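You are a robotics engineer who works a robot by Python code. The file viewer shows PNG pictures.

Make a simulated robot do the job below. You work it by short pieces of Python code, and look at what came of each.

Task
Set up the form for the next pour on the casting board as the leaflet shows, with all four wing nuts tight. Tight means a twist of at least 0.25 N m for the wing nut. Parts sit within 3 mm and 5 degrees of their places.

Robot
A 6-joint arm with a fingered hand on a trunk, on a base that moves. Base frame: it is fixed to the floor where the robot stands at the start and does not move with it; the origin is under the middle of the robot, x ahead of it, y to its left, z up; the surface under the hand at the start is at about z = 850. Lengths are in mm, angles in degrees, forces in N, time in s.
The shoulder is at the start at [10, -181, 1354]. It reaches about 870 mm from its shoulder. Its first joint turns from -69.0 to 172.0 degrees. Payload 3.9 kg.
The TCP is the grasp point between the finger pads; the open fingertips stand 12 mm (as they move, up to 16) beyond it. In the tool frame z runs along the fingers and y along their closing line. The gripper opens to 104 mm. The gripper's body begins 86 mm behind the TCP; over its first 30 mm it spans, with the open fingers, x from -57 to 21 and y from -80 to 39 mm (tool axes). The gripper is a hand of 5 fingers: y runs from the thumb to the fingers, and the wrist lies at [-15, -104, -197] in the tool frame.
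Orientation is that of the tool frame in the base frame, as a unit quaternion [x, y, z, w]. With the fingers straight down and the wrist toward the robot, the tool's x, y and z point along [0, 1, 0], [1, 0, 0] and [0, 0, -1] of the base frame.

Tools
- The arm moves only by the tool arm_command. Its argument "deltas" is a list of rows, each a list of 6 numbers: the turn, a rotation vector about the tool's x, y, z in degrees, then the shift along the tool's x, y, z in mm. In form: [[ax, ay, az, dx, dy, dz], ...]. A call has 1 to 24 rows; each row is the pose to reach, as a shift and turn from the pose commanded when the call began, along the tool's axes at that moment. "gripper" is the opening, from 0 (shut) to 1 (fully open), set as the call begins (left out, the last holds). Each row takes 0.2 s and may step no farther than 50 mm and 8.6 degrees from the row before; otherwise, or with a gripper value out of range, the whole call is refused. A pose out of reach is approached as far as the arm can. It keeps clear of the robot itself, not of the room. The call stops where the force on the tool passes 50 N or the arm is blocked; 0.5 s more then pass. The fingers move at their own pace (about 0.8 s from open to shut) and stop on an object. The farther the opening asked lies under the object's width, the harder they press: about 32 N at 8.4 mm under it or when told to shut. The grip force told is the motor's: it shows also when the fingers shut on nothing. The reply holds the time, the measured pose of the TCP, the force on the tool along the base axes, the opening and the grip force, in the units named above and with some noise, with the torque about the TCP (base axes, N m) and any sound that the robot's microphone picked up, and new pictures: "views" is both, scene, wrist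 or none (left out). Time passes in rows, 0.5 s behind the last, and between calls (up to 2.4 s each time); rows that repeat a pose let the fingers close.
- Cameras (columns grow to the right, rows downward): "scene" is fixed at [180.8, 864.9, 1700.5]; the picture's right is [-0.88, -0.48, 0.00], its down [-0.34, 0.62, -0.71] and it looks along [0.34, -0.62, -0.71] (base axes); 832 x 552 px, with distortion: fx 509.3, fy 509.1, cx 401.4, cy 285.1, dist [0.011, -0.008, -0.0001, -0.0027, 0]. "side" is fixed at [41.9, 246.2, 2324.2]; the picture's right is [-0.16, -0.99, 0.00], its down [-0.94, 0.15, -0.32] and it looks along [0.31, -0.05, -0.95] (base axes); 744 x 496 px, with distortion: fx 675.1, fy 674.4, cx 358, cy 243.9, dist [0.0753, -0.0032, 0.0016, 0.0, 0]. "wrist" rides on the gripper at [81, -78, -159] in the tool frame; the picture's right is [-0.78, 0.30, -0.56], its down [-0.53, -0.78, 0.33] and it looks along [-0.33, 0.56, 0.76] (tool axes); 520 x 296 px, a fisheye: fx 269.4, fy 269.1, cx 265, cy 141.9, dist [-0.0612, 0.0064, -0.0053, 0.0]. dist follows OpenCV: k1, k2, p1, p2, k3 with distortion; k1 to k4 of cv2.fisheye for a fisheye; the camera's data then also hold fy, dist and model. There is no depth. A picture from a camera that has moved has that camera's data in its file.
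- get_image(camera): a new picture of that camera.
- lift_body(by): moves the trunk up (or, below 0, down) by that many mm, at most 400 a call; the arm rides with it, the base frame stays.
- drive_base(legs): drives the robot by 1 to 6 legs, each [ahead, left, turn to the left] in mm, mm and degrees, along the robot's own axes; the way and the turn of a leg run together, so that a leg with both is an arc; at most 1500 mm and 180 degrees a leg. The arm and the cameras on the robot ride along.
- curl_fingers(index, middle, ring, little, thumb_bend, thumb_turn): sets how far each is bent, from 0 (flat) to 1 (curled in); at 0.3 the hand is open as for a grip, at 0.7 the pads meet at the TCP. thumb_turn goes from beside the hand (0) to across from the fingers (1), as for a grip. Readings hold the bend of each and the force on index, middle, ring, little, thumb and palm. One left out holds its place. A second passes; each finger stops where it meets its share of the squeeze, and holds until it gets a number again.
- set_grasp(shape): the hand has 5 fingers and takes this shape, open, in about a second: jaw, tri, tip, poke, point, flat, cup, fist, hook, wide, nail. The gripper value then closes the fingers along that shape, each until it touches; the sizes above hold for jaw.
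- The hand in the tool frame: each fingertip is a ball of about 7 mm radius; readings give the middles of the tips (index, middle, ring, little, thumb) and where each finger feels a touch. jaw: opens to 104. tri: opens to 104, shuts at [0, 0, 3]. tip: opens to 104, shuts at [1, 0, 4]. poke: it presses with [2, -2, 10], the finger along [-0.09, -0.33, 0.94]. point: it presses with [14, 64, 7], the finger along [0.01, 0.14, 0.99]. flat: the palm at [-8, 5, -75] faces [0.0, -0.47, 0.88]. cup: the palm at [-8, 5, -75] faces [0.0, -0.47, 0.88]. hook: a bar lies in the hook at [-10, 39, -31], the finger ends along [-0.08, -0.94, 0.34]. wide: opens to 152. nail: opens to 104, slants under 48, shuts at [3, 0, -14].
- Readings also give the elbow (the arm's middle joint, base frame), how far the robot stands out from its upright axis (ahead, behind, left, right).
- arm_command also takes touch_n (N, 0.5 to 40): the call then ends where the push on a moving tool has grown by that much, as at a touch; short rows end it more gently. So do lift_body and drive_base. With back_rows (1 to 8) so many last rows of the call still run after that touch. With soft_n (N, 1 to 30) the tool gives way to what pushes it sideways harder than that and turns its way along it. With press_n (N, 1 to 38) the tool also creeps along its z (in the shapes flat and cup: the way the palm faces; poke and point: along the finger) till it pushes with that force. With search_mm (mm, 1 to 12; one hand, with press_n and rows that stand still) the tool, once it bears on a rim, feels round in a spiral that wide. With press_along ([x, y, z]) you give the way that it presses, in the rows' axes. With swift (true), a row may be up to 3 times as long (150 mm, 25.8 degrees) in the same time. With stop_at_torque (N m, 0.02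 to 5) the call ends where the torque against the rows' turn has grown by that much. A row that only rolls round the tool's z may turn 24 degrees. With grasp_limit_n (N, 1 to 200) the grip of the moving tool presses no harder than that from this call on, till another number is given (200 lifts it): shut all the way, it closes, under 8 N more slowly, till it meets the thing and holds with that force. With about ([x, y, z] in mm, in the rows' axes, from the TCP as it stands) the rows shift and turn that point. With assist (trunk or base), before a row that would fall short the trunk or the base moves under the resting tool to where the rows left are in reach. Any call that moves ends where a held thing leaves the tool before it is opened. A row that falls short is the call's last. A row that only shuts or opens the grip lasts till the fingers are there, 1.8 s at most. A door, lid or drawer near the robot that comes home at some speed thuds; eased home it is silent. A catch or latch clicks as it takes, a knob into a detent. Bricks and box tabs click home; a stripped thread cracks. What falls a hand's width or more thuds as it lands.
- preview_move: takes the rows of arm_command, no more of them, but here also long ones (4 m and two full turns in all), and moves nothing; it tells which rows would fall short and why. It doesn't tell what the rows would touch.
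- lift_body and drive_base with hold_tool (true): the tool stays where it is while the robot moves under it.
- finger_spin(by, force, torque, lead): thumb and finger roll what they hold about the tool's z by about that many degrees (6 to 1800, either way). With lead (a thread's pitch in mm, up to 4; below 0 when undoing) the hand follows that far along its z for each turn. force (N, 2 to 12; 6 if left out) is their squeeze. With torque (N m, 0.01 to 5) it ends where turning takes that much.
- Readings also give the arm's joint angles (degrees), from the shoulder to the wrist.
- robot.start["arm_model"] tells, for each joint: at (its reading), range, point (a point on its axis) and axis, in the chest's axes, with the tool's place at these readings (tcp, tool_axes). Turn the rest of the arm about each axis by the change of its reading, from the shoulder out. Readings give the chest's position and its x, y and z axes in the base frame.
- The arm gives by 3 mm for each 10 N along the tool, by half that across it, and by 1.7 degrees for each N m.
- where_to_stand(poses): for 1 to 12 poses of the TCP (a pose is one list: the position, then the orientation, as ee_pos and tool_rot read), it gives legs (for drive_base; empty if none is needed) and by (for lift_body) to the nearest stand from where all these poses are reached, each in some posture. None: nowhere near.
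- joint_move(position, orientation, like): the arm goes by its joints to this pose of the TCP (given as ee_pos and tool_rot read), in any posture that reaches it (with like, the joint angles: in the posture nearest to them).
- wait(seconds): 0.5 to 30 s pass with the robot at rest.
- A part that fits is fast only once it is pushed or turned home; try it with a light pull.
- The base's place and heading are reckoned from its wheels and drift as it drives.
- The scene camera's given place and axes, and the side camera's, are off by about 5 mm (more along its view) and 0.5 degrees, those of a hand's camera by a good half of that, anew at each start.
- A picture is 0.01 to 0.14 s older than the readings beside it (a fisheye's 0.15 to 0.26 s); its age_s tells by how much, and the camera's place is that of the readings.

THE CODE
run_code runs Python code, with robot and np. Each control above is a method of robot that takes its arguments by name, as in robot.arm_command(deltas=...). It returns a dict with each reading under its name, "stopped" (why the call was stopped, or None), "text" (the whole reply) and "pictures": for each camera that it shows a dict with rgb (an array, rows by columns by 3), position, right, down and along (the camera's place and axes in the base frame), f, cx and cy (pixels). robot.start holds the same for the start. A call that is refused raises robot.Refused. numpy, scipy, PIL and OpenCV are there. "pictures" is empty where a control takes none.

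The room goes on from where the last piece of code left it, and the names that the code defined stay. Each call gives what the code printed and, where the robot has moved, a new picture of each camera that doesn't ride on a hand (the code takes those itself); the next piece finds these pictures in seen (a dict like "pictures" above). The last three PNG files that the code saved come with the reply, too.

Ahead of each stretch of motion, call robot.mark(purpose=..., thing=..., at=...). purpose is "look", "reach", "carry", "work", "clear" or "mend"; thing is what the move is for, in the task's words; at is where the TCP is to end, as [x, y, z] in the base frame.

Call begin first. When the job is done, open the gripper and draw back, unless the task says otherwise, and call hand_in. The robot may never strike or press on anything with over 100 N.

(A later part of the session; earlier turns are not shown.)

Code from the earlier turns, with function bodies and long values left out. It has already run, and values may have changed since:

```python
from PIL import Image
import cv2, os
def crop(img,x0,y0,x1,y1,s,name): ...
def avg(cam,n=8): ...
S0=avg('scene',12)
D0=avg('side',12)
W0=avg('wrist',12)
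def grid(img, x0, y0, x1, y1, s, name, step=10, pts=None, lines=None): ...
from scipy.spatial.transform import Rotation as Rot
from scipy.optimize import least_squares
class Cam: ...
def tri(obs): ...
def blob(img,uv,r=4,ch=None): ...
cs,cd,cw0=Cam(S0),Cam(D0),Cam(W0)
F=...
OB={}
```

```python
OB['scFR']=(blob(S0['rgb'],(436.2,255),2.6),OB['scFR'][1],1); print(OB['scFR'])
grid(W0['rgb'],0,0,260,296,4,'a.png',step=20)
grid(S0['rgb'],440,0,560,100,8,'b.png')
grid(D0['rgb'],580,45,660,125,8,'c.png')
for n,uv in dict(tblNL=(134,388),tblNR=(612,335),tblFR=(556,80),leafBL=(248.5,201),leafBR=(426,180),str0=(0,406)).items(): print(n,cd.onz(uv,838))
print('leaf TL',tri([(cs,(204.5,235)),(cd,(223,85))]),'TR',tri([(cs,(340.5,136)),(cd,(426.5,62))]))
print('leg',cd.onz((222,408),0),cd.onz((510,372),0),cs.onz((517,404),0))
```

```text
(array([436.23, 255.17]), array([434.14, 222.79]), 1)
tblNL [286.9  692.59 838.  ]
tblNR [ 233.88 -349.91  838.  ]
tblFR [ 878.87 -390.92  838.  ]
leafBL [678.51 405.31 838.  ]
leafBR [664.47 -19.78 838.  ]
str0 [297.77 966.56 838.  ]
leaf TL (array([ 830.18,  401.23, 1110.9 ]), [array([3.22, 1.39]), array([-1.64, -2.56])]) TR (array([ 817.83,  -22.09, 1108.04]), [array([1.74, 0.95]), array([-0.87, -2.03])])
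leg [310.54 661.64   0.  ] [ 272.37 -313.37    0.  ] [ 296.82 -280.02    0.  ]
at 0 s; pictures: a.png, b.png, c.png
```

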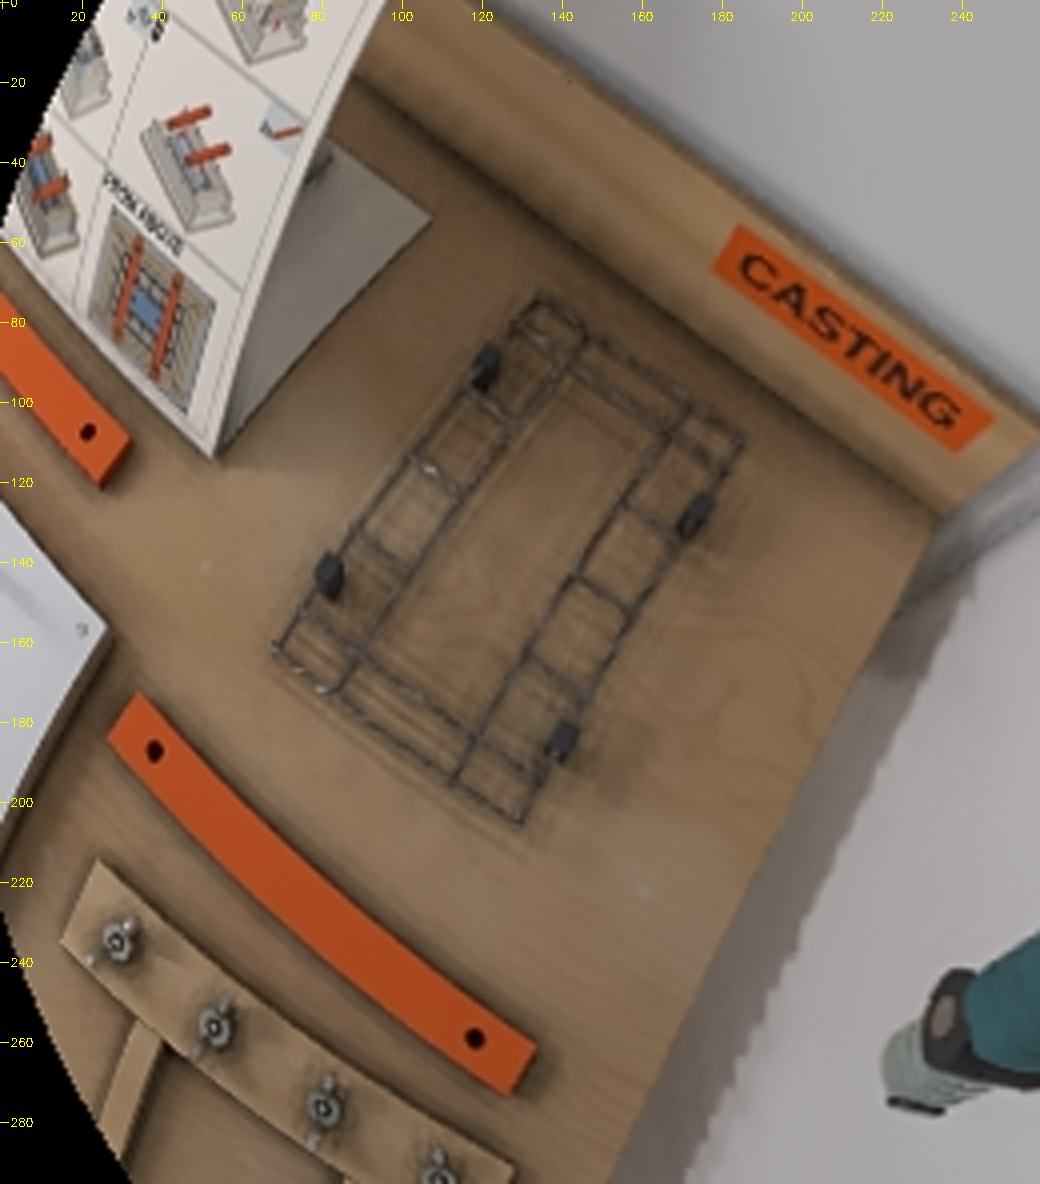

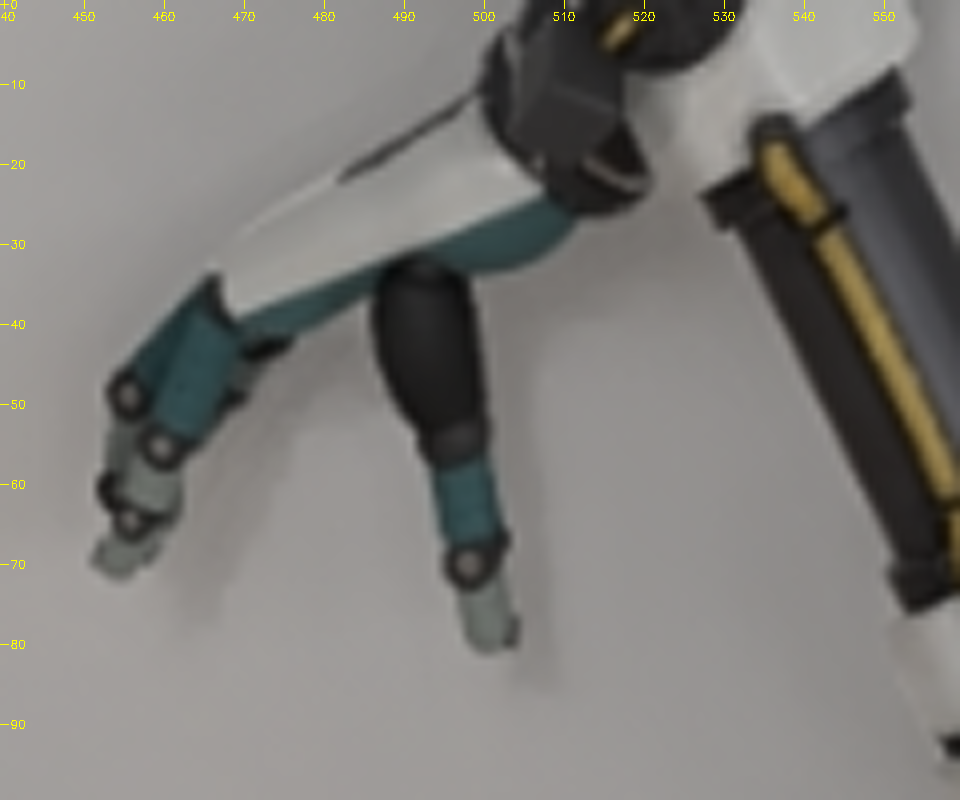

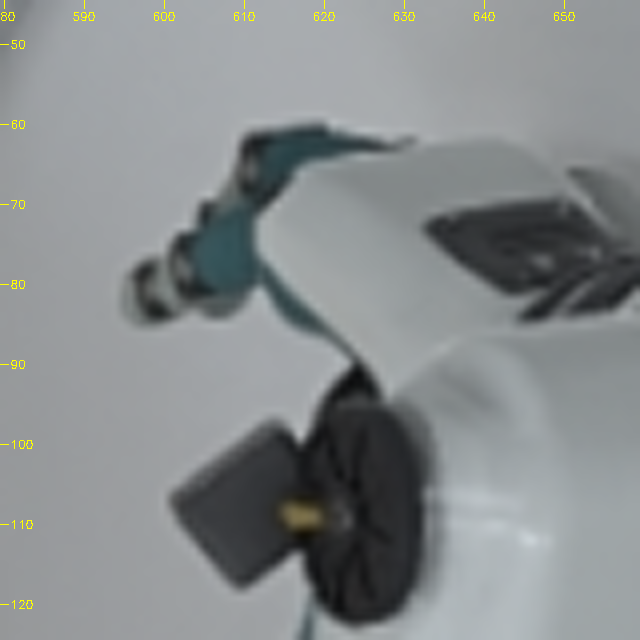

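```python
from scipy.sparse import lil_matrix
OBS=[]
for k,(a,b,bl) in OB.items():
    sg=0.15 if bl else 0.5
    OBS+= [('scene',cs,k,a,sg,None),('side',cd,k,b,sg,None)]
for k,uv,bl in [('b1R',(21.5,107.4),1),('b2L',(38.1,187.1),1),('b2R',(118.2,259.1),1),('scFR',(20.2,156.8),0),('bdFR',(26.5,156),0),('n1',(28.7,235.1),0),('n2',(53.2,256.3),0),('n3',(80.4,276.5),0),('cNL',(68,162.2),0),('cNR',(129.7,205.2),0),('cFR',(185.2,109),0)]:
    if bl: uv=blob(W0['rgb'],uv,3.6,0)
    OBS.append(('wrist',cw0,k,np.array(uv),0.2 if bl else 0.5,'w0'))
LEV=[['scFL','scFR','scNR','scNL','rFL','rFR','rNL','bdFL','bdFR','bdNR','bdNL','sFLb','sFRb','sNRb','sNLb'],['L1f','L1n','L2f','L2n','E1a','E1b','E1c','E1d','E2a','E2b','E2c','E2d'],['Bf','Bn','Ba','Bb','Bc','Bd'],['b1L','b1R','b2L','b2R'],['sFL','sFR','sNR','sNL'],['n1','n2','n3','n4'],['cNL','cNR','cFR'],['pL','pR']]
VERT=[('sFL','sFLb'),('sFR','sFRb'),('sNR','sNRb'),('sNL','sNLb')]
STAND={'w0':0}  # view -> base stand index
def standcam(c,x):
    # base odometry error: shift x,y, heading(deg) about (400,200)
    import copy
    c=copy.copy(c); Q=Rot.from_euler('z',x[2],degrees=True).as_matrix(); o=np.array([400,200,0.])
    c.C=Q@(c.C-o)+o+np.array([x[0],x[1],0]); c.R=c.R@Q.T; return c
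def BA(verbose=True):
    global PT,CX,SX,VX
    names=sorted({o[2] for o in OBS}); views=sorted({o[5] for o in OBS if o[5]}); ns=max(STAND.values())
    init={}
    for n in names:
        ob=[(o[1],o[3]) for o in OBS if o[2]==n]
        init[n]=PT[n] if 'PT' in globals() and n in PT else (tri(ob)[0] if len(ob)>1 else ob[0][0].onz(ob[0][1],860))
    ci={'scene':0,'side':6,'wrist':12}; o1=18; o2=o1+3*ns; o3=o2+6*len(views)
    x0=np.r_[np.zeros(o3),np.concatenate([init[n] for n in names])]; ix={n:i for i,n in enumerate(names)}
    groups={}
    for o in OBS: groups.setdefault((o[0],id(o[1]),o[5]),[]).append(o)
    G=[(g[0][0],g[0][1],g[0][5],np.array([ix[o[2]] for o in g]),np.array([o[3] for o in g]),np.array([o[4] for o in g])[:,None],[o[2] for o in g]) for g in groups.values()]
    def mk(x,k,c,v):
        c=c.adj(x[ci[k]:ci[k]+6])
        if v:
            j=views.index(v); c=c.adj(x[o2+6*j:o2+6*j+6]); s=STAND[v]
            if s: c=standcam(c,x[o1+3*(s-1):o1+3*s])
        return c
    def f(x):
        X=x[o3:].reshape(-1,3); r=[x[0:6]/[.5,.5,.5,5,5,8],x[6:12]/[.5,.5,.5,5,5,8],x[12:18]/[.3,.3,.3,3,3,4],x[o1:o2]/np.tile([8,8,.7],ns),x[o2:o3]/np.tile([.08,.08,.08,.3,.3,.3],len(views))]
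        for k,c,v,I,uv,sg,_ in G: r.append(((mk(x,k,c,v).proj(X[I])-uv)/sg).ravel())
        for g in LEV:
            z=X[[ix[n] for n in g if n in ix],2]
            if len(z): r.append((z-z.mean())/.15)
        for a,b in VERT: r.append((X[ix[a],:2]-X[ix[b],:2])/.15)
        return np.concatenate(r)
    s=least_squares(f,x0,loss='soft_l1',f_scale=2,x_scale='jac'); x=s.x
    PT={n:x[o3:].reshape(-1,3)[ix[n]] for n in names}; CX={k:x[i:i+6] for k,i in ci.items()}; SX={0:np.zeros(3)}; SX.update({i+1:x[o1+3*i:o1+3*i+3] for i in range(ns)}); VX={v:x[o2+6*j:o2+6*j+6] for j,v in enumerate(views)}
    cov=np.linalg.inv(s.jac.T@s.jac); sd=np.sqrt(np.diag(cov))
    if verbose:
        print('cost',s.cost,len(s.fun)-len(x)); print(CX,SX,'sd wrist',sd[12:18])
        for k,c,v,I,uv,sg,nm in G:
            e=mk(x,k,c,v).proj(x[o3:].reshape(-1,3)[I])-uv
            print(k,v,'rms',np.sqrt((e**2).mean()).round(2),[(n,ee) for n,ee,s_ in zip(nm,e,sg[:,0]) if np.abs(ee).max()>3*s_])
    return {n:sd[o3:].reshape(-1,3)[ix[n]] for n in names}
sd=BA()
for n in PT: print(n,PT[n],sd[n])
def quatR(q): return Rot.from_quat(q).as_matrix()
st=robot.start
tips=np.array(st['ee_pos'])+np.array(st['fingertips'])@quatR(st['tool_rot']).T
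print(cs.adj(CX['scene']).proj(tips),cd.adj(CX['side']).proj(tips),cw0.adj(CX['wrist']).proj(tips))
```

```text
cost 18.7272286394883 130
{'scene': array([ 0.03, -0.5 ,  0.44,  0.74,  2.23,  2.38]), 'side': array([-0.01,  0.21, -0.06,  0.78,  1.34,  0.19]), 'wrist': array([-0.09,  0.1 , -0.29,  0.76, -1.04, -0.48])} {0: array([0., 0., 0.])} sd wrist [0.26 0.25 0.22 2.73 2.81 3.64]
scene None rms 0.15 []
side None rms 0.19 []
wrist w0 rms 0.19 []
Ba [542.65 459.02 901.46] [3.64 3.79 4.72]
Bb [537.47 408.84 901.46] [3.58 3.65 4.72]
Bc [368.45 425.5  901.46] [3.37 3.57 4.72]
Bd [373.97 474.75 901.46] [3.42 3.72 4.72]
Bf [500.6  437.8  901.45] [3.45 3.62 4.72]
Bn [410.85 446.67 901.44] [3.35 3.59 4.72]
E1a [768.63 502.08 901.87] [4.34 4.22 4.74]
E1b [767.8  483.63 901.86] [4.31 4.16 4.74]
E1c [580.34 496.04 901.87] [3.74 3.95 4.74]
E1d [581.13 513.92 901.87] [3.75 4.01 4.74]
E2a [531.06 507.81 901.87] [3.65 3.94 4.74]
E2b [530.52 490.21 901.87] [3.62 3.88 4.74]
E2c [342.48 494.4  901.87] [3.45 3.78 4.74]
E2d [343.22 511.98 901.87] [3.47 3.84 4.74]
L1f [709.31 630.16 901.87] [4.19 4.52 4.74]
L1n [559.43 635.4  901.86] [3.79 4.38 4.74]
L2f [711.16 551.98 901.88] [4.1  4.24 4.74]
L2n [561.5  560.64 901.87] [3.69 4.09 4.74]
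b1L [628.57 262.07 858.92] [3.66 3.39 4.92]
b1R [622.21  62.7  858.91] [3.66 3.29 4.92]
b2L [523.6  -73.35 858.94] [3.52 3.3  4.92]
b2R [ 497.74 -270.68  858.93] [3.7  3.8  4.92]
bdFL [575.94 380.61 866.21] [3.67 3.65 4.85]
bdFR [554.69 -19.46 866.2 ] [3.59 3.33 4.85]
bdNL [306.3  394.67 866.21] [3.38 3.5  4.85]
bdNR [285.1   -5.55 866.21] [3.38 3.25 4.85]
cFR [ 830.28 -250.9   873.78] [4.79 4.09 4.97]
cNL [ 597.92 -107.    873.77] [3.73 3.43 4.97]
cNR [ 596.72 -247.97  873.77] [3.88 3.79 4.97]
n1 [435.44 -98.52 868.18] [3.51 3.35 4.9 ]
n2 [ 432.29 -158.68  868.18] [3.56 3.47 4.9 ]
n3 [ 429.26 -218.66  868.18] [3.63 3.63 4.9 ]
n4 [ 426.11 -278.71  868.18] [3.76 3.93 4.9 ]
pL [433.18 232.   884.58] [3.37 3.28 5.03]
pR [428.04 142.23 884.58] [3.37 3.23 5.03]
rFL [527.96 322.12 866.22] [3.53 3.48 4.85]
rFR [513.03  42.63 866.21] [3.52 3.29 4.85]
rNL [348.89 331.43 866.21] [3.34 3.37 4.85]
sFL [534.1  257.09 941.35] [3.44 3.29 4.6 ]
sFLb [534.11 257.09 866.22] [3.44 3.29 4.85]
sFR [526.28 106.99 941.35] [3.43 3.19 4.6 ]
sFRb [526.28 106.99 866.21] [3.43 3.19 4.85]
sNL [335.24 267.32 941.37] [3.24 3.18 4.6 ]
sNLb [335.23 267.32 866.21] [3.24 3.18 4.85]
sNR [327.39 117.32 941.36] [3.23 3.07 4.6 ]
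sNRb [327.38 117.32 866.21] [3.23 3.07 4.85]
scFL [563.85 368.83 866.22] [3.55 3.52 4.85]
scFR [543.71  -7.32 866.19] [3.51 3.24 4.85]
scNL [317.84 381.83 866.19] [3.3  3.39 4.85]
scNR [297.47   5.27 866.22] [3.29 3.12 4.85]
[[456.07  67.83]
 [458.05  66.04]
 [460.84  62.26]
 [464.85  52.32]
 [501.63  76.43]] [[600.41  82.38]
 [608.44  80.71]
 [617.86  78.26]
 [629.99  72.27]
 [620.72 136.19]] [[274.97 131.87]
 [288.9  141.27]
 [305.46 149.86]
 [332.17 153.67]
 [233.99 269.22]]
at 0 s; pictures: none, as the robot has not moved
```

```python
AM=robot.start['arm_model']
q0=np.array(AM['at']); AP=np.array(AM['point']); AX=np.array(AM['axis']); RG=np.array(AM['range'])
J=[0,1,3,4,5,6]
T0R=np.array(AM['tool_axes']).T; T0p=np.array(AM['tcp'])
def rv(ax,a):
    return cv2.Rodrigues(np.array(ax,float)/np.linalg.norm(ax)*np.radians(a))[0]
def fk(q,full=False):
    R=np.eye(3);t=np.zeros(3);pts=[];axs=[]
    for j in J:
        pts.append(R@AP[j]+t);axs.append(R@AX[j]); Q=rv(AX[j],q[j]-q0[j]); t=R@(AP[j]-Q@AP[j])+t; R=R@Q
    p=R@T0p+t; Rt=R@T0R
    return (p,Rt,np.array(pts),np.array(axs)) if full else (p,Rt)
R0=np.array([[0,1,0],[1,0,0],[0,0,-1.]])
def RY(psi): return Rot.from_euler('z',psi,degrees=True).as_matrix()@R0
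def ik(p,R,qs,it=40):
    q=np.array(qs,float)
    for i in range(it):
        pp,RR,pts,axs=fk(q,True); e=np.r_[(p-pp)/300,Rot.from_matrix(R@RR.T).as_rotvec()]
        if np.abs(e).max()<5e-4: return q,True
        Jm=np.vstack([np.cross(axs,pp-pts).T/300,axs.T]); dq=np.degrees(Jm.T@np.linalg.solve(Jm@Jm.T+1e-3*np.eye(6),e)); dq*=min(1,20/np.abs(dq).max())
        q[J]+=dq; q=np.clip(q,RG[:,0],RG[:,1])
    return q,False
def marg(q): return min(min(q[j]-RG[j,0],RG[j,1]-q[j]) for j in J)
print(fk(q0)[0]+np.array(st['chest position']))
poses={'L2+':((636,556,890),90),'L2-':((636,556,890),-90),'L1+':((634,632,890),90),'L1-':((634,632,890),-90),'nearH':((331,192,1000),0),'near':((331,192,905),0),'farH':((530,182,1000),0),'far':((530,182,905),0),
'E1':((675,499,890),90),'E2':((437,501,890),90),'EL':((438,335,905),90),'ER':((423,38,905),90),'cage':((714,-180,870),90),'cage-':((714,-180,870),-90),'b1':((625,162,856),0),'b2':((510,-172,856),0),'n4':((426,-279,870),0),'n4_':((426,-279,870),90),'sNR':((327,117,940),0),'sNL':((335,267,940),0)}
def chain(chest,p,psi):
    # continuous branch from the start posture
    q=q0.copy(); ps=T0p; pe=np.array(p)-chest
    for s in np.linspace(0,1,9)[1:]:
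        q,ok=ik(ps+(pe-ps)*s,RY(psi*s),q)
    return q,ok
for by,dz in [(0,0),(400,0),(400,-150),(600,0),(600,-150),(750,-100)]:
    print('base y',by,'dz',dz)
    for n,(p,psi) in poses.items():
        q,ok=chain(np.array([-27+by*.05,by,1353+dz]),p,psi); print('  ',n,ok,q.round(0),round(marg(q))) if ok else print('  ',n,'no')
```

```text
[ 599.3 -315.9 1200.3]
base y 0 dz 0
   L2+ no
   L2- no
   L1+ no
   L1- no
   nearH no
   near no
   farH no
   far no
   E1 no
   E2 no
   EL no
   ER no
   cage no
   cage- no
   b1 no
   b2 True [ 11.  -8.   0.  88.  -8. -61.   0.] 15
   n4 True [ -4.  11.   0. 107.  10. -65.   4.] 34
   n4_ True [  18.   23.    0.   82.   60. -101.  -86.] 14
   sNR no
   sNL no
base y 400 dz 0
   L2+ no
   L2- no
   L1+ no
   L1- no
   nearH no
   near True [-22.  -6.   0. 131.  -3. -71.  -4.] 13
   farH True [ 18.  -1.   0. 107.  -1. -88.  -0.] 22
   far True [ 12.  -1.   0.  96.  -1. -71.  -0.] 22
   E1 no
   E2 no
   EL True [  16.  -10.    0.   97.   29. -109.  -77.] 6
   ER True [  16.   37.    0.   82.   73. -101.  -87.] 14
   cage no
   cage- no
   b1 True [ 29.   1.   0.  62.   2. -54.  -1.] 24
   b2 True [ 28.  39.   0.  45.  55. -50. -36.] 43
   n4 no
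   n4_ no
   sNR True [-28.  27.   0. 136.  12. -68.  21.] 8
   sNL no
base y 400 dz -150
   L2+ no
   L2- no
   L1+ no
   L1- no
   nearH no
   near no
   farH True [  35.   -2.    0.  114.   -2. -112.   -1.] 3
   far True [ 23.  -2.   0. 111.  -1. -97.  -0.] 18
   E1 no
   E2 no
   EL no
   ER True [  21.   50.    0.   99.   92. -107.  -68.] 8
   cage no
   cage- no
   b1 True [ 33.   2.   0.  84.   2. -80.  -0.] 25
   b2 True [ 20.  53.   0.  75.  58. -64. -13.] 51
   n4 True [ 11.  69.   0.  63.  84. -58. -30.] 57
   n4_ no
   sNR no
   sNL no
base y 600 dz 0
   L2+ no
   L2- no
   L1+ no
   L1- no
   nearH no
   near no
   farH True [ 13.  39.   0. 100.  37. -73.   6.] 42
   far True [ 11.  31.   0.  87.  32. -62.  -1.] 53
   E1 no
   E2 True [  13.   -4.    0.   98.   35. -107.  -77.] 8
   EL True [  14.   25.    0.   94.   64. -103.  -78.] 12
   ER no
   cage no
   cage- no
   b1 True [ 39.  22.   0.  41.  31. -47. -23.] 39
   b2 no
   n4 no
   n4_ no
   sNR no
   sNL True [-41.  57.   0. 131.  13. -49.  48.] 13
base y 600 dz -150
   L2+ True [  59.   -8.    0.   47.   33. -100.  -75.] 15
   L2- no
   L1+ True [ 62. -15.   0.  41.  29. -94. -72.] 8
   L1- no
   nearH no
   near no
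   farH True [ 26.  47.   0. 108.  46. -92.  13.] 23
   far True [ 16.  43.   0. 104.  40. -80.  10.] 35
   E1 no
   E2 no
   EL True [  21.   36.    0.  110.   82. -111.  -56.] 4
   ER no
   cage no
   cage- no
   b1 True [ 36.  28.   0.  71.  29. -72.  -9.] 43
   b2 no
   n4 no
   n4_ no
   sNR no
   sNL no
base y 750 dz -100
   L2+ True [ 60.   7.   0.  36.  41. -99. -90.] 16
   L2- True [ 50. -14.   0.  40. -45. -97.  97.] 9
   L1+ True [ 56.  -0.   0.  46.  37. -99. -83.] 16
   L1- True [ 54. -21.   0.  31. -47. -98. 106.] 2
   nearH no
   near no
   farH True [ 25.  59.   0.  82.  61. -74.  -7.] 41
   far True [ 20.  52.   0.  75.  57. -64. -13.] 51
   E1 no
   E2 True [  15.   30.    0.  108.   73. -108.  -63.] 7
   EL True [  20.   50.    0.   86.   87. -106.  -82.] 9
   ER no
   cage no
   cage- no
   b1 no
   b2 no
   n4 no
   n4_ no
   sNR no
   sNL no
at 0 s; pictures: none, as the robot has not moved
```

```python
CS,CD=cs.adj(CX['scene']),cd.adj(CX['side'])
for uv in [(640,215),(600,305),(560,410),(535,480),(825,365),(680,520)]:
    d=CS.ray(uv); t=-(CS.C[:2]@d[:2])/(d[:2]@d[:2]); X=CS.C+t*d; print(uv,X,np.hypot(*X[:2]))
for n,uv in dict(tblNL=(134,388),tblNR=(612,335),tblFR=(556,80),leafBL=(248.5,201),leafBR=(426,180),str0=(0,406)).items(): print(n,CD.onz(uv,851))
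print('leaf TL',tri([(CS,(204.5,235)),(CD,(223,85))]),'TR',tri([(CS,(340.5,136)),(CD,(426.5,62))]))
grid(D0['rgb'],120,330,744,496,2.4,'a.png',step=20)
grid(S0['rgb'],440,120,832,552,2.6,'b.png',step=20)
for uv in [(199,411),(222,408),(232,405),(232,392),(505,374),(515,375)]: print(uv,CD.onz(uv,0))
print(CS.onz((518,405),0),CS.onz((510,402),0))
for z in (1050,1100,1150): print(z,[CD.onz(uv,z) for uv in [(430,393),(530,376),(415,420),(580,385)]],CS.onz((660,188),z))
```

```text
(640, 215) [ 147.24   -5.58 1136.43] 147.34656143076566
(600, 305) [150.5   -5.14 893.43] 150.5831737719646
(560, 410) [140.37  -6.42 474.56] 140.5183701472195
(535, 480) [125.32  -7.88  50.63] 125.56825943601363
(825, 365) [-198.22   97.85 1029.59] 221.05844777517052
(680, 520) [-209.18  107.62  409.92] 235.23886795472293
tblNL [284.63 694.18 851.  ]
tblNR [ 231.68 -338.51  851.  ]
tblFR [ 870.03 -379.11  851.  ]
leafBL [672.85 409.14 851.  ]
leafBR [658.31 -12.08 851.  ]
str0 [295.56 966.5  851.  ]
leaf TL (array([ 823.56,  402.74, 1110.37]), [array([-0.2 , -0.09]), array([0.1 , 0.16])]) TR (array([ 810.3 ,  -18.39, 1109.1 ]), [array([-0.25, -0.14]), array([0.12, 0.3 ])])
(199, 411) [314.15 746.12   0.  ]
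(222, 408) [310.96 670.24   0.  ]
(232, 405) [315.07 636.58   0.  ]
(232, 392) [357.31 632.55   0.  ]
(505, 374) [ 268.63 -286.21    0.  ]
(515, 375) [ 260.22 -318.59    0.  ]
[ 272.85 -287.88    0.  ] [ 304.36 -285.64    0.  ]
1050 [array([ 153.35,   97.96, 1050.  ]), array([ 154.97,  -90.39, 1050.  ]), array([ 110.71,  134.29, 1050.  ]), array([ 125.36, -176.16, 1050.  ])] [ 120.81 -266.17 1050.  ]
1100 [array([ 148.92,  103.76, 1100.  ]), array([ 150.48,  -77.2 , 1100.  ]), array([ 107.96,  138.66, 1100.  ]), array([ 122.04, -159.61, 1100.  ])] [ 125.39 -178.83 1100.  ]
1150 [array([ 144.49,  109.56, 1150.  ]), array([ 145.99,  -64.01, 1150.  ]), array([ 105.21,  143.03, 1150.  ]), array([ 118.71, -143.05, 1150.  ])] [ 129.98  -91.49 1150.  ]
at 0 s; pictures: a.png, b.png
```

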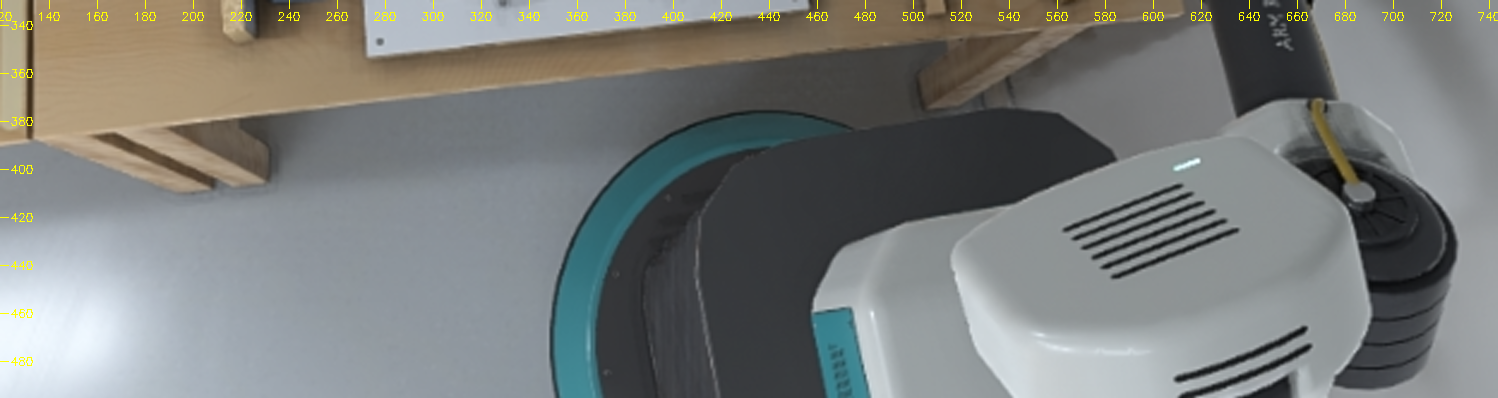

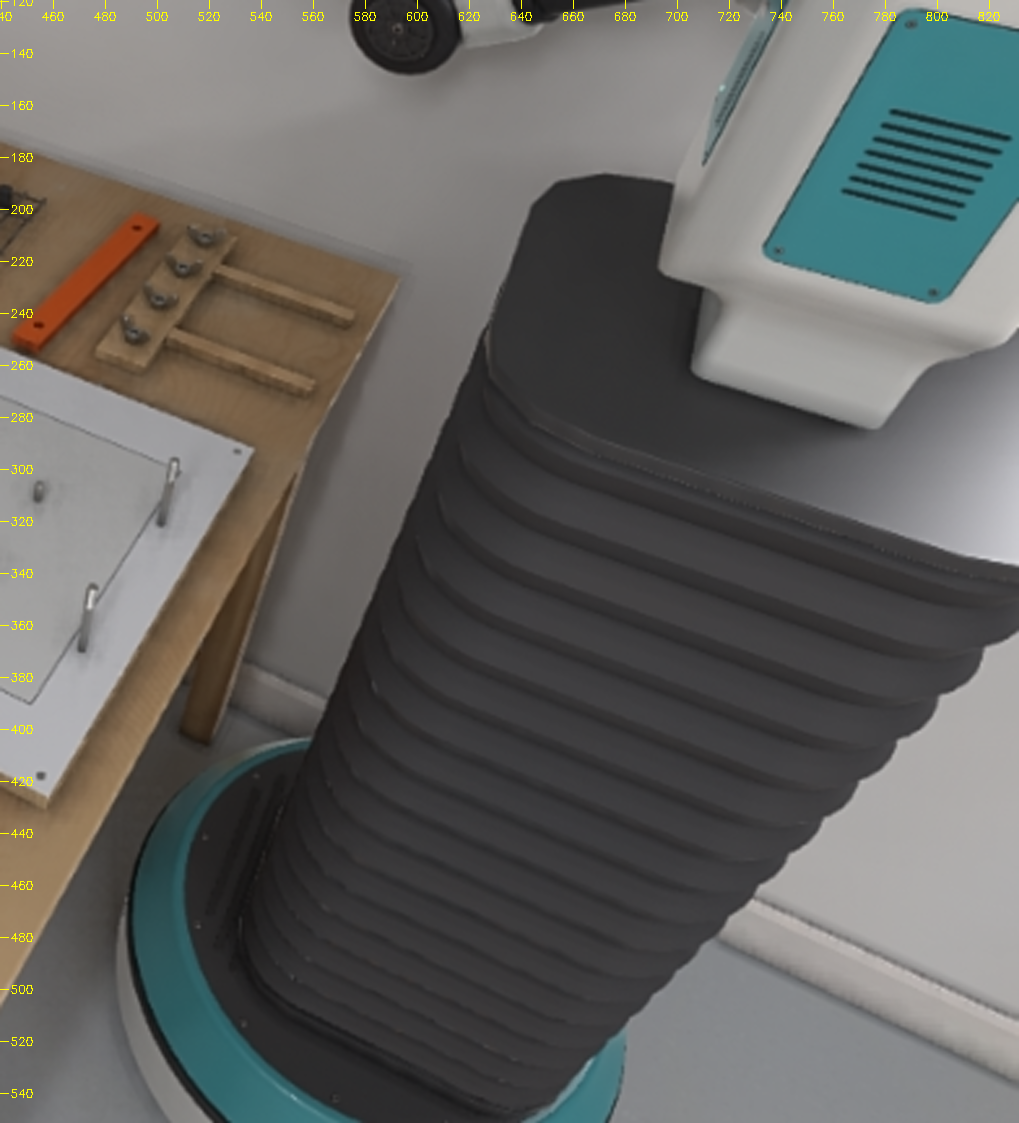

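```python
def rotv(ax,a):
    ax=ax/np.linalg.norm(ax); K=np.array([[0,-ax[2],ax[1]],[ax[2],0,-ax[0]],[-ax[1],ax[0],0]]); a=np.radians(a)[:,None,None]
    return np.eye(3)+np.sin(a)*K+(1-np.cos(a))*(K@K)
def fkv(q):
    N=len(q);R=np.tile(np.eye(3),(N,1,1));t=np.zeros((N,3));pts=[];axs=[]
    for j in J:
        pts.append(R@AP[j]+t);axs.append(R@AX[j]);Q=rotv(AX[j],q[:,j]-q0[j]); t=np.einsum('nij,nj->ni',R,AP[j]-Q@AP[j])+t; R=R@Q
    return R@T0p+t,R@T0R,np.stack(pts,1),np.stack(axs,1)
def ikv(p,R,q,it=25,clip=False):
    q=q.copy()
    for i in range(it):
        pp,RR,pts,axs=fkv(q); e=np.c_[(p-pp)/300,Rot.from_matrix(R@RR.transpose(0,2,1)).as_rotvec()]
        Jm=np.concatenate([np.cross(axs,pp[:,None]-pts)/300,axs],2).transpose(0,2,1)
        dq=np.degrees(np.einsum('nji,nj->ni',Jm,np.linalg.solve(Jm@Jm.transpose(0,2,1)+1e-3*np.eye(6),e[...,None])[...,0]))
        dq*=np.minimum(1,20/np.abs(dq).max(1))[:,None]; q[:,J]+=dq
        q[:,3]=np.clip(q[:,3],5,170)
    return q,np.abs(e).max(1)<3e-3,pts
def reachv(ST,p,psi,tilt=None):
    # ST: N x 4 (x,y,heading,dz)
    h=np.radians(ST[:,2]); d=np.array(p)-np.c_[ST[:,0],ST[:,1],1353+ST[:,3]]
    pl=np.c_[np.cos(h)*d[:,0]+np.sin(h)*d[:,1]+27,-np.sin(h)*d[:,0]+np.cos(h)*d[:,1],d[:,2]+5]
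    q=np.tile(q0,(len(ST),1)); rel=psi-ST[:,2]
    for s,it in [(.25,3),(.5,3),(.75,3),(1,9)]:
        R=Rot.from_euler('z',(rel*s)[:,None],degrees=True).as_matrix()@R0
        if tilt is not None: R=R@Rot.from_rotvec(np.radians(tilt)*s).as_matrix()
        q,ok,pts=ikv(T0p+(pl-T0p)*s,R,q,it)
    m=np.minimum(q-RG[:,0],RG[:,1]-q); m[:,3]=np.minimum(q[:,3]-22,144-q[:,3]); m=m[:,J].min(1); m[~ok]=-99
    return m,q
def standok(ST):
    x,y,h=ST[:,0],ST[:,1],np.radians(ST[:,2]); ok=np.ones(len(ST),bool)
    for cx,cy in [(85,75),(85,-75),(-185,75),(-185,-75)]:
        X=x+np.cos(h)*cx-np.sin(h)*cy; Y=y+np.sin(h)*cx+np.cos(h)*cy; ok&=(249+.0513*Y-X)>65+45
    for lx,ly in [(311,632),(312,680),(314,720),(316,760),(262,-285)]: ok&=np.hypot(x-lx,y-ly)>284+35
    return ok&(y>=-20)
import itertools,time
ST=np.array(list(itertools.product(range(-250,101,50),range(0,1001,50),range(-45,91,15),[0,-75,-150])),float); ST=ST[standok(ST)]; print(len(ST))
poses={'L2+':((636,556,890),90),'L2-':((636,556,890),-90),'L1+':((634,632,890),90),'L1-':((634,632,890),-90),
'L2+H':((636,556,960),90),'L2-H':((636,556,960),-90),'L1+H':((634,632,960),90),'L1-H':((634,632,960),-90),
'nearH':((331,192,995),0),'near':((331,192,905),0),'farH':((530,182,995),0),'far':((530,182,905),0),'farH180':((530,182,995),180),'far180':((530,182,905),180),
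'E1':((675,499,890),90),'E2':((437,501,890),90),'E1H':((675,499,960),90),'E2H':((437,501,960),90),'EL':((438,335,905),90),'ER':((423,38,905),90),'ELH':((438,335,970),90),'ERH':((423,38,970),90),
'B':((455,442,885),90),'BH':((455,442,970),90),'C':((430,187,890),0),'CH':((430,187,990),0),
'cage':((714,-180,870),90),'cage-':((714,-180,870),-90),'b1':((625,162,856),0),'b2':((510,-172,856),0),'bL':((434,262,920),90),'bR':((427,112,920),90),'bLH':((434,262,965),90),'bRH':((427,112,965),90),'bL-':((434,262,940),-90),'bR-':((427,112,940),-90)}
t0=time.time(); M={n:reachv(ST,*v)[0] for n,v in poses.items()}; print(time.time()-t0)
def best(ns,k=4):
    m=np.min([M[n] for n in ns],0); i=np.argsort(-m)[:k]; print(ns,[(ST[j].astype(int).tolist(),int(m[j])) for j in i])
for ns in [['L2+','L2+H'],['L2-','L2-H'],['L1+','L1+H'],['L1-','L1-H'],['near','nearH'],['far','farH'],['far180','farH180'],['L2+','L2+H','near','nearH'],['L2-','L2-H','far','farH'],['L1+','L1+H','near','nearH'],['L1-','L1-H','far','farH'],['E1','E1H','EL','ELH'],['E2','E2H','ER','ERH'],['E1','E1H','ER','ERH'],['E2','E2H','EL','ELH'],['B','BH','C','CH'],['cage'],['cage-'],['cage','C','CH'],['cage-','C','CH'],['b1','bL','bLH'],['b2','bR','bRH'],['b1','bL','bLH','b2','bR','bRH']]: best(ns)
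```

```text
3804
25.969605445861816
['L2+', 'L2+H'] [([-50, 300, 75, -150], 57), ([0, 300, 75, 0], 54), ([50, 100, 90, -75], 53), ([50, 150, 90, 0], 53)]
['L2-', 'L2-H'] [([100, 1000, 0, 0], 22), ([0, 1000, 30, 0], 20), ([-50, 950, 45, 0], 20), ([50, 1000, 15, 0], 20)]
['L1+', 'L1+H'] [([50, 200, 90, -75], 54), ([0, 500, 60, 0], 53), ([0, 200, 90, -150], 53), ([-50, 550, 60, -75], 53)]
['L1-', 'L1-H'] [([-50, 1000, 45, 0], 21), ([0, 950, 45, 0], 19), ([100, 1000, 0, 0], 17), ([-150, 700, 75, -75], 16)]
['near', 'nearH'] [([-100, 800, 0, -75], 55), ([-250, 700, 15, -75], 53), ([-100, 750, 0, 0], 52), ([-150, 700, 0, 0], 51)]
['far', 'farH'] [([-150, 450, 30, 0], 52), ([-50, 650, 15, -75], 52), ([-150, 500, 30, 0], 51), ([-50, 600, 15, 0], 51)]
['far180', 'farH180'] [([0, 50, 75, 0], 20), ([-100, 0, 90, 0], 14), ([0, 200, 60, 0], 13), ([0, 0, 75, -75], 12)]
['L2+', 'L2+H', 'near', 'nearH'] [([50, 0, 90, -75], -2), ([50, 50, 90, 0], -4), ([0, 150, 75, 0], -8), ([0, 100, 90, 0], -8)]
['L2-', 'L2-H', 'far', 'farH'] [([-50, 800, 15, -150], 4), ([0, 850, 15, -150], 2), ([-50, 750, 15, -150], 0), ([50, 1000, -45, 0], -99)]
['L1+', 'L1+H', 'near', 'nearH'] [([50, 100, 90, 0], -10), ([50, 250, 75, 0], -11), ([50, 150, 90, 0], -16), ([0, 200, 90, 0], -16)]
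['L1-', 'L1-H', 'far', 'farH'] [([0, 850, 15, -150], 0), ([-50, 800, 15, -150], -2), ([50, 1000, -45, 0], -99), ([50, 1000, -45, -75], -99)]
['E1', 'E1H', 'EL', 'ELH'] [([0, 400, 30, -75], 11), ([0, 350, 30, -150], 8), ([50, 50, 75, -75], 7), ([0, 250, 45, -150], 4)]
['E2', 'E2H', 'ER', 'ERH'] [([-150, 350, 30, 0], 24), ([-150, 400, 30, 0], 22), ([-150, 300, 30, 0], 21), ([-100, 450, 30, 0], 19)]
['E1', 'E1H', 'ER', 'ERH'] [([-250, 0, -45, 0], -99), ([-250, 0, -45, -75], -99), ([-250, 0, -45, -150], -99), ([-250, 0, -30, 0], -99)]
['E2', 'E2H', 'EL', 'ELH'] [([-200, 250, 60, 0], 39), ([-200, 500, 45, 0], 37), ([-150, 200, 60, 0], 36), ([-100, 50, 75, 0], 36)]
['B', 'BH', 'C', 'CH'] [([-150, 200, 45, 0], 25), ([-150, 300, 30, 0], 24), ([-150, 100, 60, 0], 22), ([-150, 350, 30, 0], 21)]
['cage'] [([0, 0, 45, -150], 24), ([0, 50, 45, -150], 6), ([50, 1000, -45, 0], -99), ([50, 1000, -45, -75], -99)]
['cage-'] [([0, 100, 60, 0], 29), ([0, 50, 60, 0], 26), ([0, 250, 45, -150], 24), ([0, 150, 60, 0], 23)]
['cage', 'C', 'CH'] [([0, 50, 45, -150], -3), ([0, 0, 45, -150], -8), ([50, 1000, -45, 0], -99), ([50, 1000, -45, -75], -99)]
['cage-', 'C', 'CH'] [([0, 50, 60, 0], 14), ([0, 0, 60, 0], 13), ([0, 100, 60, 0], 8), ([-50, 0, 75, 0], 6)]
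['b1', 'bL', 'bLH'] [([0, 550, 15, 0], 38), ([-150, 50, 60, -75], 38), ([-150, 250, 45, -75], 37), ([-100, 50, 60, 0], 37)]
['b2', 'bR', 'bRH'] [([-200, 150, 45, 0], 41), ([-100, 300, 30, 0], 40), ([-100, 250, 30, 0], 40), ([-200, 100, 45, 0], 39)]
['b1', 'bL', 'bLH', 'b2', 'bR', 'bRH'] [([-100, 300, 30, 0], 26), ([-50, 0, 45, 0], 23), ([-50, 250, 30, 0], 21), ([-100, 250, 30, 0], 21)]
at 0 s; pictures: none, as the robot has not moved
```

```python
def show(ST,ps,k=6,ref=None):
    ST=ST[standok(ST)]; ms=[];qs=[]
    for p,psi in ps:
        m,q=reachv(ST,p,psi); m[q[:,5]>0]=-99; ms.append(m);qs.append(q)
    m=np.min(ms,0); sc=m.copy()
    if ref is not None: sc=np.minimum(m,ref[1])-(np.hypot(ST[:,0]-ref[0][0],ST[:,1]-ref[0][1])+4*np.abs(ST[:,2]-ref[0][2])+2*np.abs(ST[:,3]-ref[0][3]))/100
    for j in np.argsort(-sc)[:k]: print(ST[j],int(m[j]),[q[j].round(0).astype(int).tolist() for q in qs])
G=lambda *a:np.array(list(itertools.product(*a)),float)
print('L1-'); show(G(range(-100,101,25),range(800,1101,50),range(0,51,10),[0,-50]),[((634,632,885),-90),((634,632,970),-90)],8,((-50,700,15,0),18))
print('far'); show(G(range(-200,101,25),range(600,951,50),range(0,51,10),[0]),[((530,182,905),-3),((530,182,995),-3)],5,((0,900,30,0),25))
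print('far+L2+'); show(G(range(-100,101,25),range(500,851,25),range(10,61,5),[0,-50]),[((530,182,905),-3),((530,182,995),-3),((636,556,885),87),((636,556,970),87)],5)
print('near'); show(G(range(-250,1,25),range(400,851,50),range(0,51,10),[0]),[((331,192,905),-3),((331,192,995),-3)],5,((0,600,30,0),25))
```

```text
L1-
[-25. 900.  50.   0.] 18 [[-5, 53, 0, 71, 26, -96, 127], [-27, 80, 0, 89, 58, -92, 144]]
[  50. 1050.   10.    0.] 19 [[38, 18, 0, 42, -23, -81, 92], [37, 21, 0, 58, -21, -95, 85]]
[  75. 1000.    0.    0.] 19 [[40, 4, 0, 42, -34, -82, 92], [40, 4, 0, 58, -34, -95, 83]]
[-50. 950.  50.   0.] 26 [[-1, 55, 0, 58, 26, -89, 119], [-25, 79, 0, 78, 56, -88, 134]]
[-75. 950.  50.   0.] 19 [[13, 51, 0, 43, 16, -84, 111], [-2, 65, 0, 65, 35, -96, 119]]
[  25. 1050.   20.    0.] 17 [[32, 29, 0, 45, -13, -83, 95], [30, 33, 0, 61, -9, -98, 90]]
[  50. 1100.   20.    0.] 18 [[25, 35, 0, 50, -6, -82, 94], [23, 40, 0, 66, 0, -97, 91]]
[  75. 1100.   10.    0.] 20 [[32, 24, 0, 47, -17, -81, 90], [32, 27, 0, 63, -14, -95, 84]]
far
[-50. 750.  20.   0.] 27 [[8, 60, 0, 49, 73, -42, -18], [-16, 81, 0, 67, 89, -35, -2]]
[-25. 750.  10.   0.] 27 [[23, 49, 0, 50, 58, -50, -22], [16, 59, 0, 67, 61, -57, -8]]
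[-75. 700.  20.   0.] 35 [[8, 57, 0, 57, 61, -43, -6], [-6, 73, 0, 73, 70, -43, 9]]
[-25. 700.  10.   0.] 43 [[13, 48, 0, 66, 51, -50, -6], [9, 59, 0, 79, 56, -56, 4]]
[-50. 700.  10.   0.] 34 [[23, 45, 0, 57, 48, -51, -13], [19, 53, 0, 71, 51, -61, -2]]
far+L2+
[  0. 500.  15. -50.] 9 [[-7, 46, 0, 108, 26, -65, 35], [-11, 68, 0, 118, 38, -65, 50], [58, -1, 0, 32, 35, -78, -75], [56, -1, 0, 52, 34, -93, -65]]
[  0. 825.  45.   0.] -99 [[-19, 86, 0, 133, 70, -65, 51], [-10, 91, 0, 135, 76, -70, 55], [-2, 67, 0, 47, 113, -72, -95], [-37, 92, 0, 57, 156, -61, -102]]
[  0. 825.  45. -50.] -99 [[-14, 89, 0, 135, 74, -67, 53], [-5, 93, 0, 135, 78, -72, 56], [-18, 79, 0, 57, 131, -66, -94], [-40, 101, 0, 59, 164, -60, -100]]
[  0. 825.  50.   0.] -99 [[-18, 86, 0, 140, 69, -70, 57], [-9, 91, 0, 140, 75, -74, 60], [-18, 72, 0, 46, 131, -67, -101], [-24, 85, 0, 77, 131, -52, -71]]
[  0. 825.  50. -50.] -99 [[-13, 89, 0, 140, 73, -72, 59], [-4, 93, 0, 140, 78, -77, 61], [-43, 85, 0, 54, 158, -62, -105], [-22, 97, 0, 105, 105, -36, -22]]
near
[-100.  600.    0.    0.] 28 [[-6, 39, 0, 104, 30, -59, 14], [-7, 54, 0, 116, 38, -64, 26]]
[-100.  650.    0.    0.] 34 [[-6, 46, 0, 98, 39, -53, 11], [-12, 65, 0, 110, 47, -53, 26]]
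[-150.  550.   10.    0.] 27 [[-11, 43, 0, 105, 25, -57, 28], [-18, 65, 0, 117, 34, -57, 46]]
[-125.  600.    0.    0.] 33 [[0, 35, 0, 99, 30, -61, 9], [1, 46, 0, 111, 36, -70, 19]]
[-125.  550.    0.    0.] 28 [[1, 26, 0, 104, 21, -66, 10], [4, 34, 0, 115, 27, -79, 17]]
at 0 s; pictures: none, as the robot has not moved
```

```python
def ev(stand,ps):
    for p,psi in ps:
        m,q=reachv(np.array([stand],float),p,psi); _,_,pts,_=fkv(q); h=np.radians(stand[2]); e=pts[0,2]+[-27,0,0]
        el=np.array([stand[0]+np.cos(h)*e[0]-np.sin(h)*e[1],stand[1]+np.sin(h)*e[0]+np.cos(h)*e[1],1353+stand[3]+e[2]])
        print(stand,p,psi,int(m[0]),q[0].round(0).astype(int).tolist(),'elbow',el.round(0))
for s in [(-20,950,35,0),(-20,900,35,0),(0,950,30,0),(20,1000,20,0),(0,900,30,0),(-20,900,30,-50),(-20,900,25,-80),(30,950,20,0),(40,1000,10,0)]:
    ev(s,[((634,632,885),-92),((634,632,990),-92)])
print(robot.where_to_stand(poses=[[634,632,885]+list(Rot.from_matrix(RY(-92)).as_quat()),[634,632,990]+list(Rot.from_matrix(RY(-92)).as_quat())])['text'])
```

```text
(-20, 950, 35, 0) (634, 632, 885) -92 22 [24, 35, 0, 51, -3, -92, 107] elbow [ 314.  732. 1121.]
(-20, 950, 35, 0) (634, 632, 990) -92 5 [22, 43, 0, 70, 4, -109, 105] elbow [ 318.  694. 1143.]
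(-20, 900, 35, 0) (634, 632, 885) -92 19 [27, 30, 0, 52, -8, -96, 109] elbow [ 315.  712. 1114.]
(-20, 900, 35, 0) (634, 632, 990) -92 2 [26, 36, 0, 69, -3, -112, 104] elbow [ 323.  683. 1130.]
(0, 950, 30, 0) (634, 632, 885) -92 21 [26, 30, 0, 53, -9, -94, 105] elbow [ 314.  734. 1111.]
(0, 950, 30, 0) (634, 632, 990) -92 4 [26, 36, 0, 71, -4, -110, 101] elbow [ 321.  704. 1128.]
(20, 1000, 20, 0) (634, 632, 885) -92 23 [34, 24, 0, 46, -17, -87, 99] elbow [ 318.  778. 1119.]
(20, 1000, 20, 0) (634, 632, 990) -92 10 [34, 28, 0, 64, -14, -104, 92] elbow [ 321.  756. 1128.]
(0, 900, 30, 0) (634, 632, 885) -92 18 [28, 25, 0, 54, -13, -97, 107] elbow [ 314.  715. 1105.]
(0, 900, 30, 0) (634, 632, 990) -92 2 [29, 30, 0, 70, -11, -113, 101] elbow [ 325.  693. 1119.]
(-20, 900, 30, -50) (634, 632, 885) -92 13 [33, 26, 0, 55, -14, -101, 103] elbow [ 314.  717. 1073.]
(-20, 900, 30, -50) (634, 632, 990) -92 0 [37, 30, 0, 67, -14, -115, 96] elbow [ 331.  704. 1094.]
(-20, 900, 25, -80) (634, 632, 885) -92 13 [40, 21, 0, 53, -20, -102, 99] elbow [ 315.  729. 1057.]
(-20, 900, 25, -80) (634, 632, 990) -92 0 [45, 23, 0, 63, -22, -115, 90] elbow [ 335.  724. 1082.]
(30, 950, 20, 0) (634, 632, 885) -92 22 [31, 19, 0, 53, -20, -93, 101] elbow [ 314.  749. 1103.]
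(30, 950, 20, 0) (634, 632, 990) -92 6 [33, 22, 0, 69, -19, -109, 93] elbow [ 324.  733. 1114.]
(40, 1000, 10, 0) (634, 632, 885) -92 17 [40, 13, 0, 39, -27, -84, 97] elbow [ 322.  793. 1128.]
(40, 1000, 10, 0) (634, 632, 990) -92 14 [41, 15, 0, 58, -26, -100, 87] elbow [ 324.  781. 1132.]
legs: [[0.0, 525.0, 0.0], [0.0, 0.0, 60.0]]
by: -300.0
at 0 s; pictures: scene, side
```

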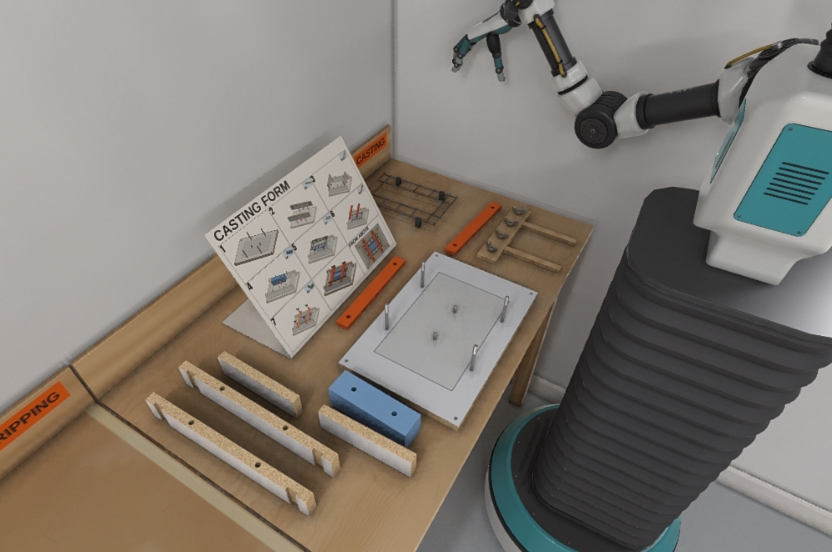

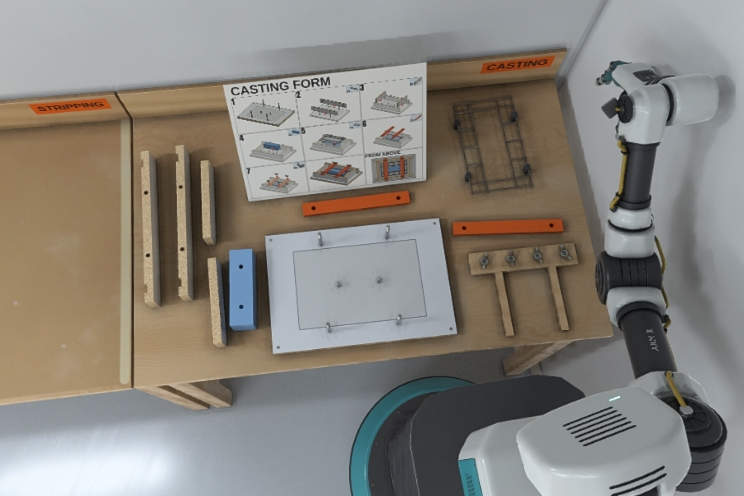

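```python
LAST=dict(robot.start); ODO=np.zeros(3); LOG=[]
O0=np.array([400,200,0.])
def Qz(a): return Rot.from_euler('z',a,degrees=True).as_matrix()
def o2w(p): return Qz(ODO[2])@(np.array(p,float)-O0)+O0+[ODO[0],ODO[1],0]
def w2o(p): return Qz(-ODO[2])@(np.array(p,float)-O0-[ODO[0],ODO[1],0])+O0
def pose(r=None):
    r=r or LAST; return o2w(r['ee_pos']),Qz(ODO[2])@quatR(r['tool_rot'])
def ang(R):
    v=Rot.from_matrix(R@R0.T); e=v.as_euler('zxy',degrees=True); return e
def rep(r,full=False):
    global LAST
    LAST=r; LOG.append({k:v for k,v in r.items() if k!='pictures'}); p,R=pose(r)
    print('t',r['t'],'stop',r['stopped'],'p',p.round(1),'ypr',ang(R).round(2),'F',r['wrist_force'],'M',r['moment'],'gap',r['finger_gap'],'gf',r['grasp_force'],'q',np.round(r['joint angles']).astype(int).tolist())
    if full: print(r['text'])
    return r
def basew():
    b=LAST['robot x, y, heading']; p=o2w([b[0],b[1],0]); return np.array([p[0],p[1],b[2]+ODO[2]])
def legs_to(ts):
    b=basew(); L=[]
    for t in ts:
        th=np.radians(t[2]-b[2]); d=(Qz(-b[2])@[t[0]-b[0],t[1]-b[1],0])[:2]
        V=np.eye(2) if abs(th)<1e-6 else np.array([[np.sin(th),-(1-np.cos(th))],[1-np.cos(th),np.sin(th)]])/th
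        L.append([float(x) for x in np.r_[np.linalg.solve(V,d),np.degrees(th)].round(1)]); b=np.array(t,float)
    return L
def drive(ts,**k):
    L=legs_to(ts); r=robot.drive_base(legs=L,**k); rep(r); print('legs',L,'base',basew()); return r
def mark(purpose,thing,at): robot.mark(purpose=purpose,thing=thing,at=[float(x) for x in np.round(w2o(at),1)])
mark('reach','long panel',(634,632,885))
r=drive([(-50,500,0)]); print(r['text'])
W1=avg('wrist',10); cw1=Cam(W1)
grid(W1['rgb'],0,0,330,296,4,'a.png',step=20,pts=cw1.adj(CX['wrist']).proj(np.array(list(PT.values()))))
```

```text
t 3.0 stop None p [ 553.   182.9 1196.6] ypr [-0.16 -0.08  0.08] F [-0.4, -0.6, 0.5] M [-0.01, -0.03, 0.0] gap 103.5 gf 0.0 q [52, 14, 0, 89, 14, -104, 0]
legs [[-50.5, 499.8, -0.1]] base [-47.5 502.8   0. ]
t: 3.0
ee_pos: [553.0, 182.9, 1196.6]
tool_rot: [0.708, 0.706, -0.001, 0.0]
wrist_force: [-0.4, -0.6, 0.5]
moment: [-0.01, -0.03, 0.0]
finger_gap: 103.5
grasp_force: 0.0
shape: jaw
bend: [0.3, 0.3, 0.3, 0.3, 0.3, 0.97]
finger forces: [0.0, 0.2, 0.0, 0.0, 0.1, 0.1]
fingertips: [[5.6, 57.3, 2.6], [-10.8, 59.1, 4.2], [-27.5, 59.2, 0.6], [-42.1, 56.7, -19.2], [-0.1, -59.0, 1.7]]
joint angles: [51.7, 14.2, 0.0, 88.9, 14.1, -103.7, -0.3]
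elbow: [230.0, 237.8, 1178.7]
trunk travel left (down, up): [-457.0, 0.0]
robot x, y, heading: [-47.5, 502.8, 0.0]
stands out: [677.0, 295.0, 284.0, 379.0]
chest position: [-74.9, 502.8, 1352.9]
chest axes: [[1.0, -0.0038, -0.0014], [0.0038, 1.0, -0.0011], [0.0014, 0.0011, 1.0]]
at 3 s; pictures: scene, side, a.png
```

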